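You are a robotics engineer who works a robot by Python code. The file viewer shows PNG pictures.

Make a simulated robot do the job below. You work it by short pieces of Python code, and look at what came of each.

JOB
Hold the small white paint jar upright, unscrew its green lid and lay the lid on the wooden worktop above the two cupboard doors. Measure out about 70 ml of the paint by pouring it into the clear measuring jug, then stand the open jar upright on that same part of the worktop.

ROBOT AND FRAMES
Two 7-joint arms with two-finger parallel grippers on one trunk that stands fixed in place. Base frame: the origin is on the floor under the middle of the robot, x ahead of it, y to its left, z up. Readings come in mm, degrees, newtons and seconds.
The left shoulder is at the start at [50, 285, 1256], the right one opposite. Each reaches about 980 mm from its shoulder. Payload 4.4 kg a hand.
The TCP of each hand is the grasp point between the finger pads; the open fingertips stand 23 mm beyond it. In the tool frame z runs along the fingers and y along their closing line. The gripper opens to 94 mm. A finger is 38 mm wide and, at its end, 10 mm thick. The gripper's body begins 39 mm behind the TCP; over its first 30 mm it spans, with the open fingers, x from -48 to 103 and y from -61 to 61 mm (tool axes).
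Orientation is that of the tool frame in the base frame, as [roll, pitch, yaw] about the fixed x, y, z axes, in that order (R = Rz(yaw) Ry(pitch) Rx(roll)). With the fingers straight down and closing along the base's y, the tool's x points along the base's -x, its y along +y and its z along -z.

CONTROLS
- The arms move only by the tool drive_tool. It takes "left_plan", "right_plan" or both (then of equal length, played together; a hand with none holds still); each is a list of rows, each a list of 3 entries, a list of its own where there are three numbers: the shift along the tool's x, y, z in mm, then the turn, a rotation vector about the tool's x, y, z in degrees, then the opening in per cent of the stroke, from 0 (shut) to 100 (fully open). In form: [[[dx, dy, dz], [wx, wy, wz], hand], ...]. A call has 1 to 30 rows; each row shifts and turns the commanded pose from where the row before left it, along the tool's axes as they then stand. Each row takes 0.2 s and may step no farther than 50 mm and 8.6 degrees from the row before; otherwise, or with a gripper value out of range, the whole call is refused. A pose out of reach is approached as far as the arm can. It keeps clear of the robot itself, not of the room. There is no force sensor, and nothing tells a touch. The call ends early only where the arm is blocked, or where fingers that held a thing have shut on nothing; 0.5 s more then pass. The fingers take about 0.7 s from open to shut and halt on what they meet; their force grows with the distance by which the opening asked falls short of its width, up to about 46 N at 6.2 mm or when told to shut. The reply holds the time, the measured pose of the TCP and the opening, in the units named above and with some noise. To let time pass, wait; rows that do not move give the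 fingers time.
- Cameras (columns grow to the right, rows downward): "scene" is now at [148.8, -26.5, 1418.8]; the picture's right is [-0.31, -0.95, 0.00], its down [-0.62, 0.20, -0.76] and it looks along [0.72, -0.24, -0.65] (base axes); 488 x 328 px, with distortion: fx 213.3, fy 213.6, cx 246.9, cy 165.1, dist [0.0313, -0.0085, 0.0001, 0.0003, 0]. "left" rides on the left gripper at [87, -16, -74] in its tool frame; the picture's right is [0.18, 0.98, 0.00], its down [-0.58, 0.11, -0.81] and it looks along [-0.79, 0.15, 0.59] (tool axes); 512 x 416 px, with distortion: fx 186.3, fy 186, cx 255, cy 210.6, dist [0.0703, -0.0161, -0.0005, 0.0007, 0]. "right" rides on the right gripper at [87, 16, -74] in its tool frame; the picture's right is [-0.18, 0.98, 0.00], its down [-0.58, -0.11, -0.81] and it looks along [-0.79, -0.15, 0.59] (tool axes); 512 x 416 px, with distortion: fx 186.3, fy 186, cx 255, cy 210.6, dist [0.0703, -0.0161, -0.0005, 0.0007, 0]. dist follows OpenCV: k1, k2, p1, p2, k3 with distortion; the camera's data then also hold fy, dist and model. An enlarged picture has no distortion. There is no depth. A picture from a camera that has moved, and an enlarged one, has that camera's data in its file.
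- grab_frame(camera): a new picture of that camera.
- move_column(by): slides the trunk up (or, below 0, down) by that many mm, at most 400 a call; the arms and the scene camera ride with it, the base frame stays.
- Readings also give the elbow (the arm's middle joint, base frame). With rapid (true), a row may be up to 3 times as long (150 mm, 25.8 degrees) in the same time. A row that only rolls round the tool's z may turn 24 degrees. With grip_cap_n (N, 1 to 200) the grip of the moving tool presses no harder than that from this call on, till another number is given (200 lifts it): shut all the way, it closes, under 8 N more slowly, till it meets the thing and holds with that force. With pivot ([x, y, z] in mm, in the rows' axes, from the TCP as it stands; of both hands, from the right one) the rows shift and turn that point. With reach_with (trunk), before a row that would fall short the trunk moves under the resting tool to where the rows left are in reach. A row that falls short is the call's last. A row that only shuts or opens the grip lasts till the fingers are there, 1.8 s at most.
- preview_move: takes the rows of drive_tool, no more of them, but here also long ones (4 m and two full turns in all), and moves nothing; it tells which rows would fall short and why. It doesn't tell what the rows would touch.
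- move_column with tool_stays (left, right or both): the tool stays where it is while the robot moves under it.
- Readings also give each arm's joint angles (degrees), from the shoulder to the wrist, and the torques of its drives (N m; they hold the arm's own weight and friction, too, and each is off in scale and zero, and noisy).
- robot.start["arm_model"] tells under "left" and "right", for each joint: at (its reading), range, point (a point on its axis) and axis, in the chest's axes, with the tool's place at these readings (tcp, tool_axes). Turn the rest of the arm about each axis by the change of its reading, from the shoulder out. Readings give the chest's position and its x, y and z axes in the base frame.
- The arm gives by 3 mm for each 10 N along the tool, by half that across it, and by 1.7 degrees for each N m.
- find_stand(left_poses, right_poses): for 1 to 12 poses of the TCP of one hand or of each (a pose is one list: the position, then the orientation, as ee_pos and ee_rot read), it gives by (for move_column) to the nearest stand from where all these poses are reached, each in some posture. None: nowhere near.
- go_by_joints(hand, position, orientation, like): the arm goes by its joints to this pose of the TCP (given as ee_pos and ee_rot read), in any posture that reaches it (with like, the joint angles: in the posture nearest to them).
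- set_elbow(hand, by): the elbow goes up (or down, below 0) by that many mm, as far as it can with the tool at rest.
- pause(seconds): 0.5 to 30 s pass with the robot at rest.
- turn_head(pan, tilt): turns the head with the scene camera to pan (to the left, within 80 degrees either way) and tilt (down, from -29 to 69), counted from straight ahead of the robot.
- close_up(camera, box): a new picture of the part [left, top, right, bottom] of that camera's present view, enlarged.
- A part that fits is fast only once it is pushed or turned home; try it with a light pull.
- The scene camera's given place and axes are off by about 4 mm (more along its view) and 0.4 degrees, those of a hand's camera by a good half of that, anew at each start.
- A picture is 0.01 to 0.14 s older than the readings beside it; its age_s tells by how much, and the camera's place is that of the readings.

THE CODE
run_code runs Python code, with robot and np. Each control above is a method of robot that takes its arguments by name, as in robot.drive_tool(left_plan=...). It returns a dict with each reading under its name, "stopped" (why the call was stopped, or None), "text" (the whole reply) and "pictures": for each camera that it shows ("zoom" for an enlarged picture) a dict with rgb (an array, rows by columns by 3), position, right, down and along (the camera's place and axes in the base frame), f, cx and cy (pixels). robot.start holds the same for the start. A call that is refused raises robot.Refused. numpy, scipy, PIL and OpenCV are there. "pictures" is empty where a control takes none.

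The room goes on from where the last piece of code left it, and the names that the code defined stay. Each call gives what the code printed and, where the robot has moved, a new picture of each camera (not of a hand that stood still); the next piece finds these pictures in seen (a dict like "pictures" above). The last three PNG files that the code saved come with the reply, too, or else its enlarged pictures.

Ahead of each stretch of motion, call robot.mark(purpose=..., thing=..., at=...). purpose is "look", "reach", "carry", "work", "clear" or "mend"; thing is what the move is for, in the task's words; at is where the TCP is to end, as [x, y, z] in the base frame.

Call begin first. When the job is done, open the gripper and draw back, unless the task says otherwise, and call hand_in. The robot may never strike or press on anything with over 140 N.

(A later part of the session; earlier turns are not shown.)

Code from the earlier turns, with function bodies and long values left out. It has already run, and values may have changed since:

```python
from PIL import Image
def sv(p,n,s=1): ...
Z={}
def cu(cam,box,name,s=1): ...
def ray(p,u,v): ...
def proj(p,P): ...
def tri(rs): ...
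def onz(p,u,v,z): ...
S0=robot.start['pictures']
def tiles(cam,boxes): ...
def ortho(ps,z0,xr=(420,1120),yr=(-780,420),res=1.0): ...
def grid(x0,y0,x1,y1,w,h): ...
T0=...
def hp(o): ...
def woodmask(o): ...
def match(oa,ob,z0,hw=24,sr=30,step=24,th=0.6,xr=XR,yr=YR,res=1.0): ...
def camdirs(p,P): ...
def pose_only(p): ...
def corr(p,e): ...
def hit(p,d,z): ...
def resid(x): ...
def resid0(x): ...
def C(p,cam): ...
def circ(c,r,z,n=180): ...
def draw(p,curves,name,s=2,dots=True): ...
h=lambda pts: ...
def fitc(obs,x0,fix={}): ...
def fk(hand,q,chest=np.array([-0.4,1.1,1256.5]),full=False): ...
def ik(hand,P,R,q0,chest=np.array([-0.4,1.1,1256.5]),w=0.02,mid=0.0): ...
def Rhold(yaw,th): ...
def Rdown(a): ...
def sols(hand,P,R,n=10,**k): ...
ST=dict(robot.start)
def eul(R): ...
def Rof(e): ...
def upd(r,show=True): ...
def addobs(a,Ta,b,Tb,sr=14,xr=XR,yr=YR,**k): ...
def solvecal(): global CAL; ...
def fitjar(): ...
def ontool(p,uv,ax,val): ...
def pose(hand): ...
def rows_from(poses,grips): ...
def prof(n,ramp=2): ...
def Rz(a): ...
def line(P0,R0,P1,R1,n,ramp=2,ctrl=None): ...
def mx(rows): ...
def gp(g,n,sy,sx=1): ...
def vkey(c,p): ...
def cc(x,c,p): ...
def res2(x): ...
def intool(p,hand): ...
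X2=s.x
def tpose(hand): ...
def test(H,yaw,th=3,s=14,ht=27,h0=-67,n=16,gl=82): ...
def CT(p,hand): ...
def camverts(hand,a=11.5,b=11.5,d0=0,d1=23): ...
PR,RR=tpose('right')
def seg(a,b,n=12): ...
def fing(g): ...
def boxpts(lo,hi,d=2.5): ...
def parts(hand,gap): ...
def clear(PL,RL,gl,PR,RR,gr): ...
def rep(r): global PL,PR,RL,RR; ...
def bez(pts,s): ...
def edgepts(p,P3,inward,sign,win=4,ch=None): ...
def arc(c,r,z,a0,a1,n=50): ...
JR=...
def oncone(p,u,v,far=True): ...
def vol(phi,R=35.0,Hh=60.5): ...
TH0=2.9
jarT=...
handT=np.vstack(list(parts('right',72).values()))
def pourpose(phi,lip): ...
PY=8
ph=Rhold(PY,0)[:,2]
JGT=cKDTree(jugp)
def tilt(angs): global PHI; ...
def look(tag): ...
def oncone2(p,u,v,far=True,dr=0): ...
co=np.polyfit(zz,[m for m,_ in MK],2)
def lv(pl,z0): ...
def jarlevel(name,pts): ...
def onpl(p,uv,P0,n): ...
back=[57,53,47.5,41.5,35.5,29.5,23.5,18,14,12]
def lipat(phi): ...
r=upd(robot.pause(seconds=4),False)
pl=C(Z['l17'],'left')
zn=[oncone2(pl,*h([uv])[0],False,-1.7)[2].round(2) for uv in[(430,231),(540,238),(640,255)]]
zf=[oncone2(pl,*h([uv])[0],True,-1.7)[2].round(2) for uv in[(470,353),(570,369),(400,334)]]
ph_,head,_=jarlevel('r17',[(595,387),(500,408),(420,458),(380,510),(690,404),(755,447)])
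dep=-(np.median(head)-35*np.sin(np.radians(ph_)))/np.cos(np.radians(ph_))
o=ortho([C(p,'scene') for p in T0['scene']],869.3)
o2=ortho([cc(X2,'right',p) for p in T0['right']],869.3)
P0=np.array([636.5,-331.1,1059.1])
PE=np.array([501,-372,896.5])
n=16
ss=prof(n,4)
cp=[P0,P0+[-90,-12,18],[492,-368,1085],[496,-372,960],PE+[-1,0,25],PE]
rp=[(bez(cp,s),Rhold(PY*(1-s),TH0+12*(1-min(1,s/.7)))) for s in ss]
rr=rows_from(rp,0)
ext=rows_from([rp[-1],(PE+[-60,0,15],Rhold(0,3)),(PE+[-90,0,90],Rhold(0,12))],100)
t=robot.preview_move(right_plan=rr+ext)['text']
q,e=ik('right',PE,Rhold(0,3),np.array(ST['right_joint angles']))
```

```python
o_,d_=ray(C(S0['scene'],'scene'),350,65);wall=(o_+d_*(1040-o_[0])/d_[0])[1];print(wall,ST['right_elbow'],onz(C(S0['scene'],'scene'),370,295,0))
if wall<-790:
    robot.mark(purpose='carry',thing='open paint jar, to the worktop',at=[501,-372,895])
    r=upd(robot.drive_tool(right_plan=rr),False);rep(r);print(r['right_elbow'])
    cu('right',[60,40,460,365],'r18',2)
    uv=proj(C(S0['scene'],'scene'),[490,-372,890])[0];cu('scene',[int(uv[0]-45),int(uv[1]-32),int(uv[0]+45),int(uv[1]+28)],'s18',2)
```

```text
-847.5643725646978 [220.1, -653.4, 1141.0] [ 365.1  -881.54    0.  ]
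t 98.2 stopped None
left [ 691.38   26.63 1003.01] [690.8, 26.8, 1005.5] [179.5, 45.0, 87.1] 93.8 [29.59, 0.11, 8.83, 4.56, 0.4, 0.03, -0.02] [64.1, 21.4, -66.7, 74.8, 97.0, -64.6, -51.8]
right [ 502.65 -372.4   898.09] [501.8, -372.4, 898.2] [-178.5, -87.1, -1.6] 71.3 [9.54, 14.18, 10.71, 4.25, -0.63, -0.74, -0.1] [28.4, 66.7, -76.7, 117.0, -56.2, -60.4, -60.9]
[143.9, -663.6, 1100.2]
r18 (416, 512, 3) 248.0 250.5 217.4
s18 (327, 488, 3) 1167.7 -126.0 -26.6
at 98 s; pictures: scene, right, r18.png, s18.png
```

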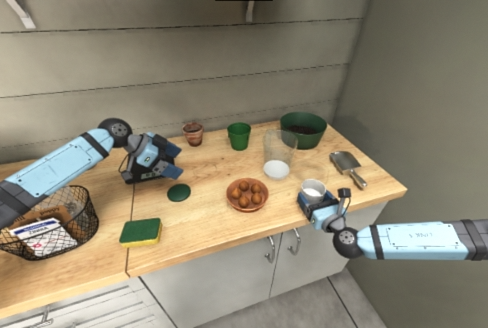

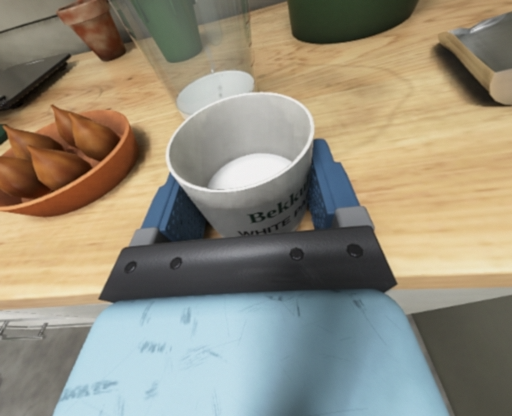

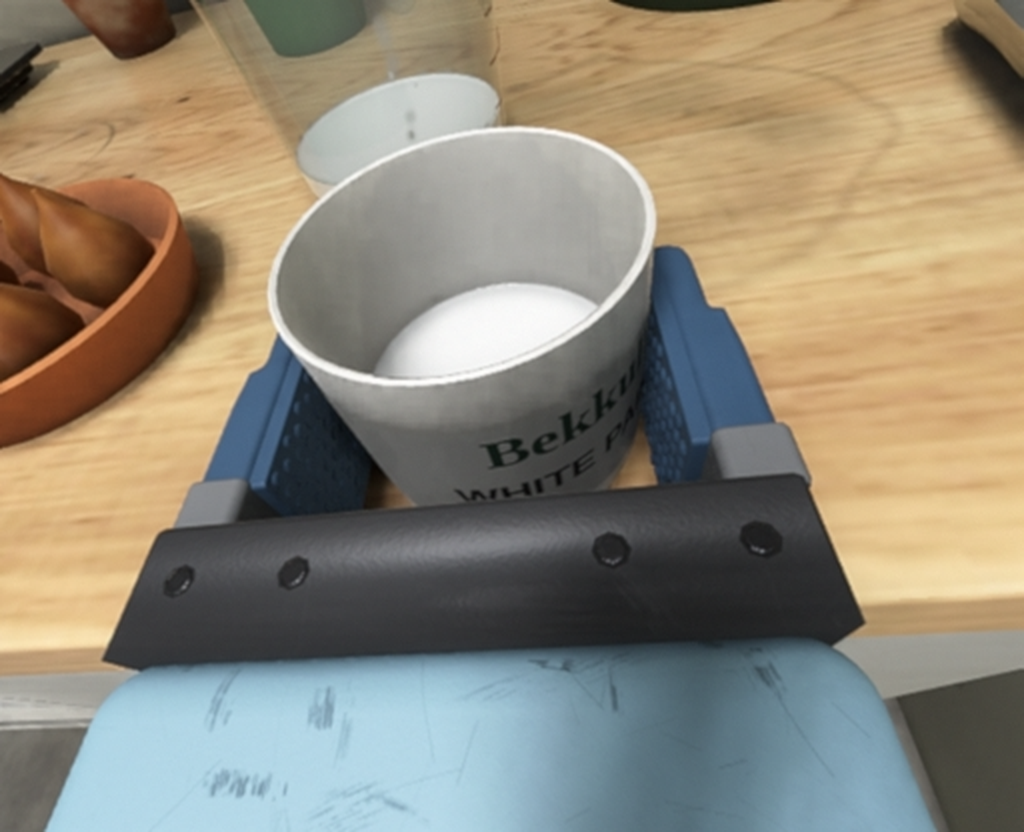

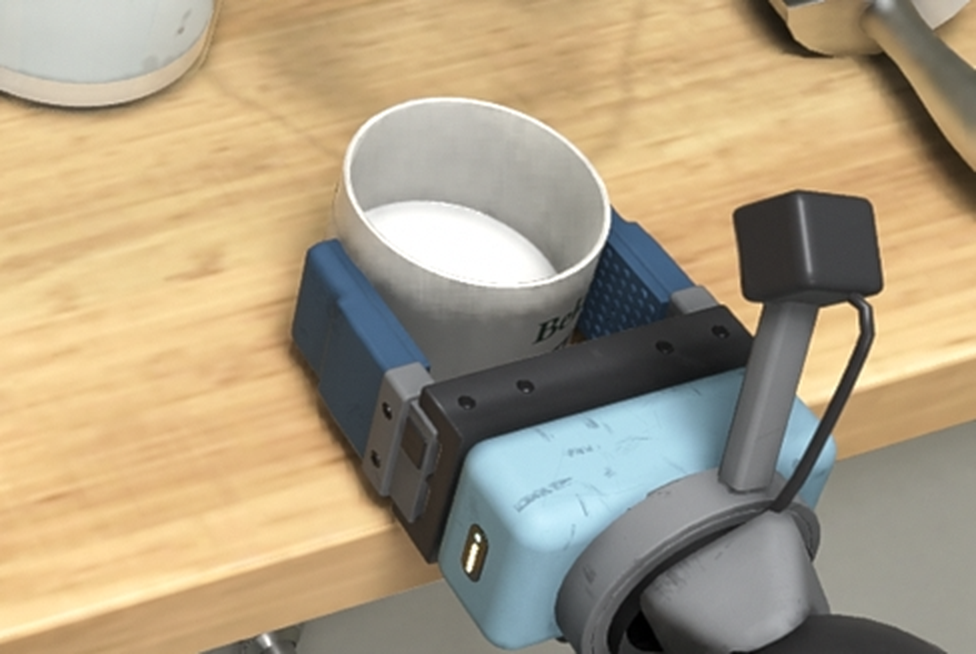

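```python
dn=RR.T@np.array([0,0,-1.])
r=upd(robot.drive_tool(right_plan=[[[float(v) for v in dn*d],[0,0,0],0] for d in(2.7,1.8)]),False);rep(r)
ph_,head,_=jarlevel('r18',[(515,283),(460,294),(410,324),(385,352),(565,290),(595,304)]);print(ph_,head)
cu('scene',[int(uv[0]-45),int(uv[1]-32),int(uv[0]+45),int(uv[1]+28)],'s19',2)
```

```text
t 98.9 stopped None
left [ 691.18   26.53 1003.11] [690.6, 26.8, 1005.7] [179.5, 45.0, 87.1] 93.8 [29.79, 0.97, 7.88, 5.35, 0.49, 0.07, 0.09] [64.1, 21.4, -66.7, 74.8, 97.0, -64.6, -51.8]
right [ 502.88 -373.43  895.67] [501.3, -371.5, 895.7] [-179.8, -87.1, -0.4] 71.3 [7.92, 12.74, 9.33, 4.77, -0.37, -0.21, -0.03] [28.2, 66.4, -76.7, 116.6, -56.5, -60.4, -60.8]
0.06576941493421777 [-42.44 -42.43 -42.74 -42.78 -42.7  -42.73]
s19 (327, 488, 3) 1167.7 -126.0 -26.6
at 99 s; pictures: scene, right, s19.png
```

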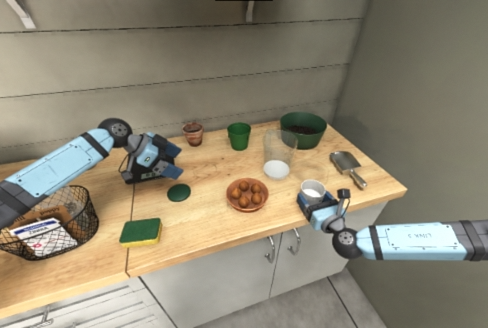

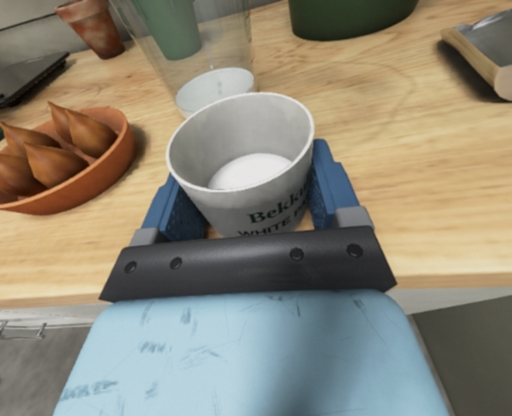

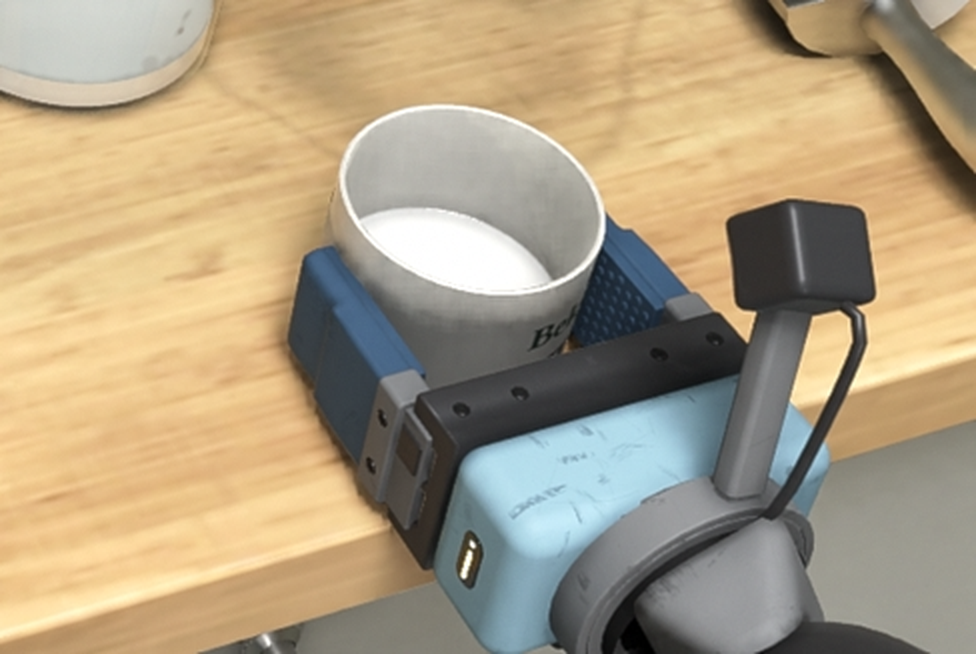

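```python
PB=PR+[-90,0,55]
rr=[[[0,0,0],[0,0,0],100]]+rows_from(line(PR,RR,PB,Rhold(0,8),7,2,ctrl=[PR+[-18,0,12],PR+[-65,0,15]]),100)
t=robot.preview_move(right_plan=rr)['text'];print(t,mx(rr))
if t.startswith('every'):
    robot.mark(purpose='clear',thing='open paint jar',at=[float(v) for v in PB])
    r=upd(robot.drive_tool(right_plan=rr),False);rep(r)
    cu('scene',[150,105,380,260],'s20',2);cu('left',[200,108,286,178],'l20',2);cu('right',[130,0,390,210],'r20',2)
    pl=C(Z['l20'],'left');E=edgepts(pl,arc(JR,49,883,50,110,20),[JR[0],JR[1],883],1,5,ch=lambda a:a[...,2]-a[...,0]);zn=np.median([oncone2(pl,u,v,False,-1.7)[2] for u,v in E]);print(zn,np.polyval(co,zn))
```

```text
every row is in reach (np.float64(24.0476029782596), np.float64(1.0207887783474112), 8)
t 101.3 stopped None
left [ 691.18   26.63 1003.01] [690.6, 26.8, 1005.6] [179.5, 45.0, 87.1] 93.8 [30.49, 0.18, 7.73, 4.7, 0.36, 0.04, 0.07] [64.1, 21.4, -66.7, 74.8, 97.0, -64.6, -51.9]
right [ 413.35 -372.01  949.39] [413.2, -372.0, 949.6] [179.1, -81.7, 0.8] 93.7 [6.36, 14.5, 8.02, 5.14, -0.67, -0.38, -0.12] [23.7, 77.6, -77.3, 133.9, -51.8, -65.3, -65.9]
s20 (327, 488, 3) 453.6 206.4 127.2
l20 (416, 512, 3) 1116.1 326.9 606.9
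r20 (416, 512, 3) 377.4 246.9 405.5
883.3466513463005 76.68393571991533
at 101 s; pictures: scene, right, s20.png, l20.png, r20.png
```

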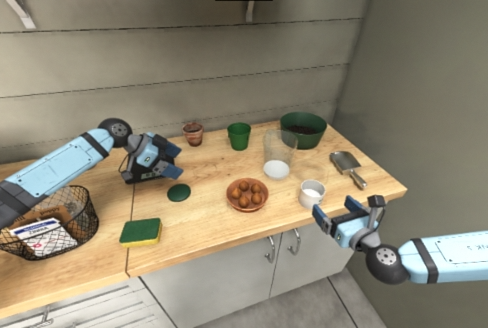

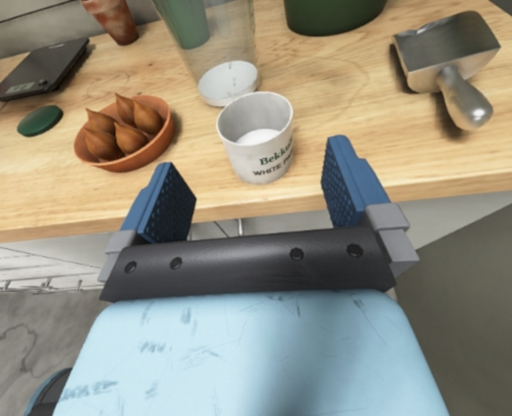

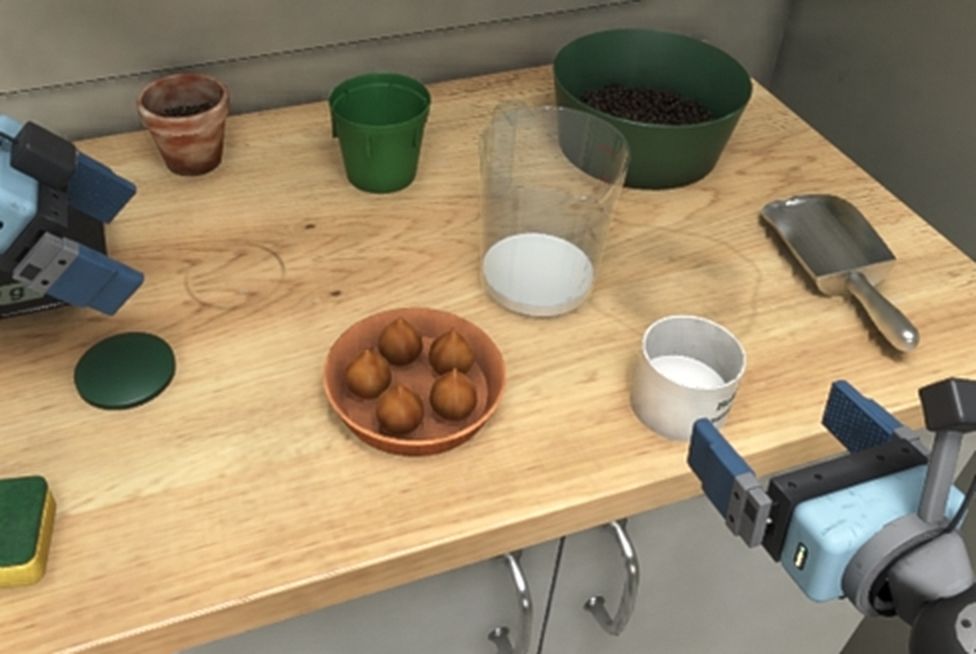

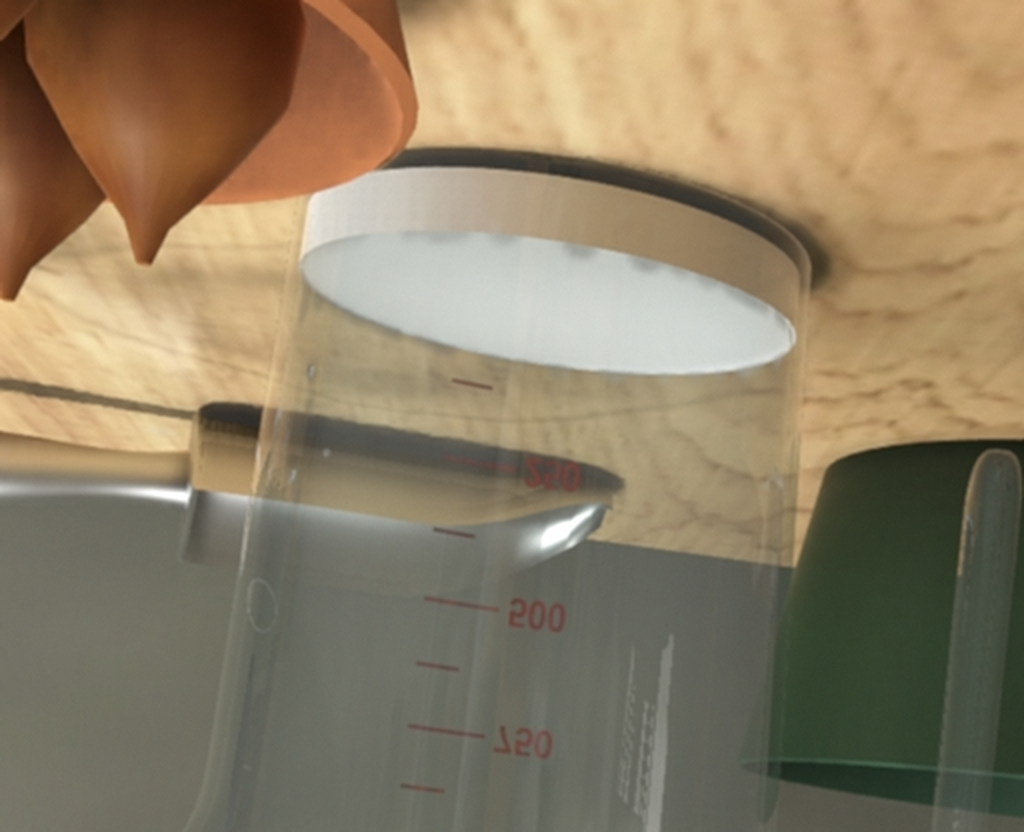

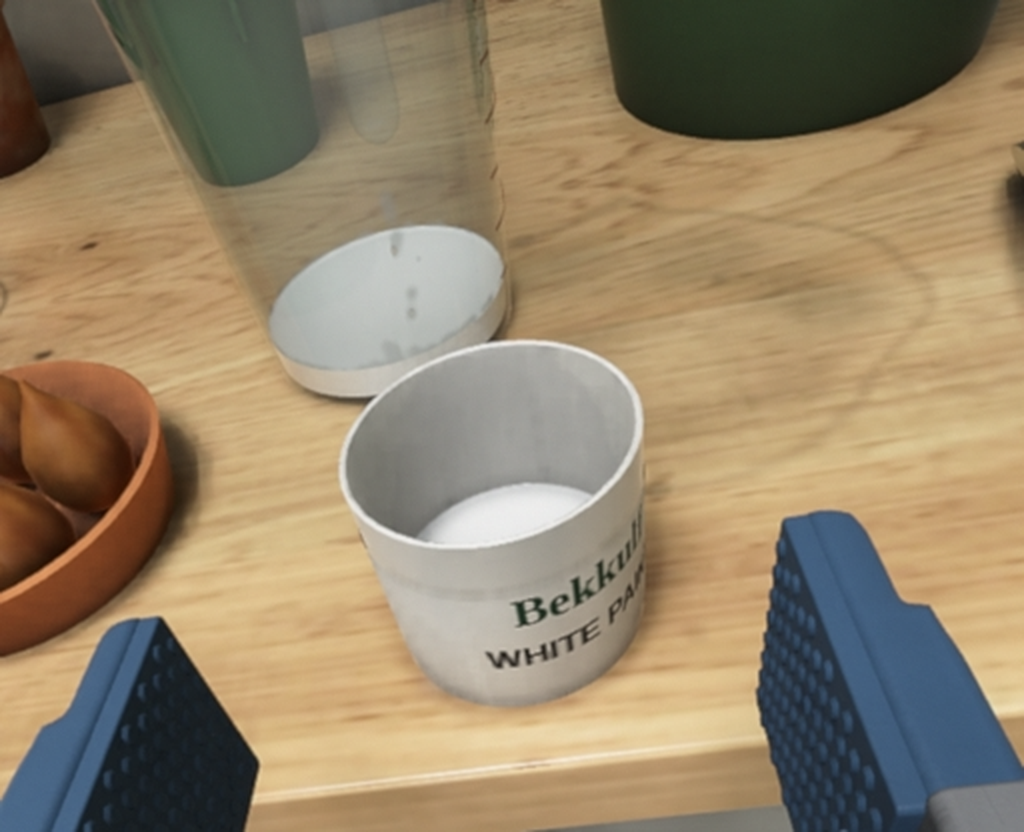

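```python
cu('scene',[140,165,221,219],'s21',2);p=C(Z['s21'],'scene')
E=edgepts(p,arc([681.3,34],39,877,-90,90,30),[681.3,34,877],-1,12)
print(fitc([(p,E)],np.array([681.3,34,877,39.]),{0:681.3,3:39.}))
```

```text
s21 (327, 488, 3) 1296.2 645.1 0.6
(array([681.3 ,  32.8 , 875.96,  39.  ]), np.float64(0.0953900687817916))
at 101 s; pictures: s21.png
```

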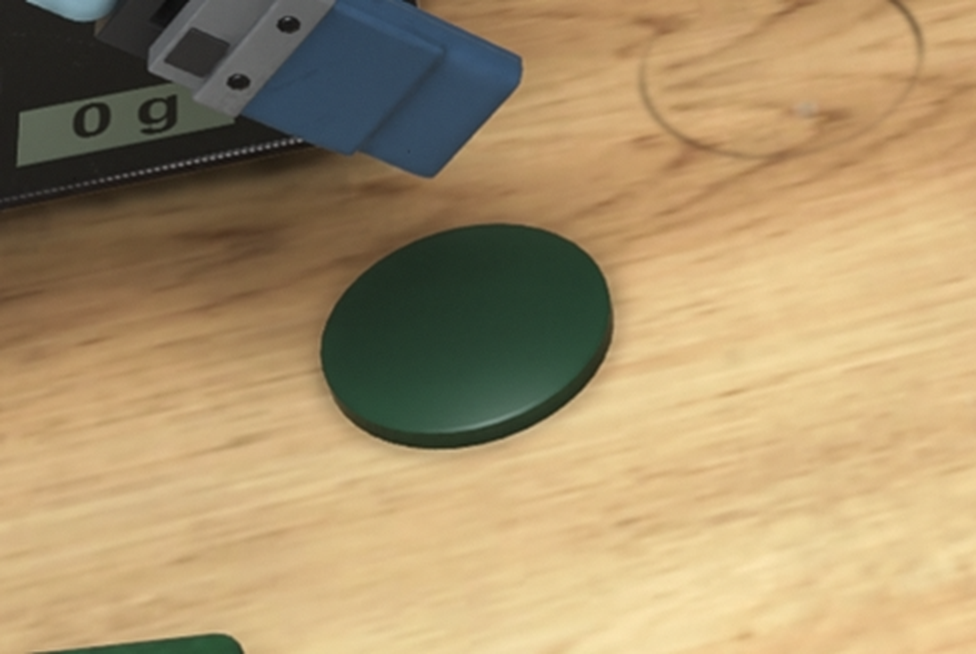

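Request:
hand_in()

```text
Handed in.
```

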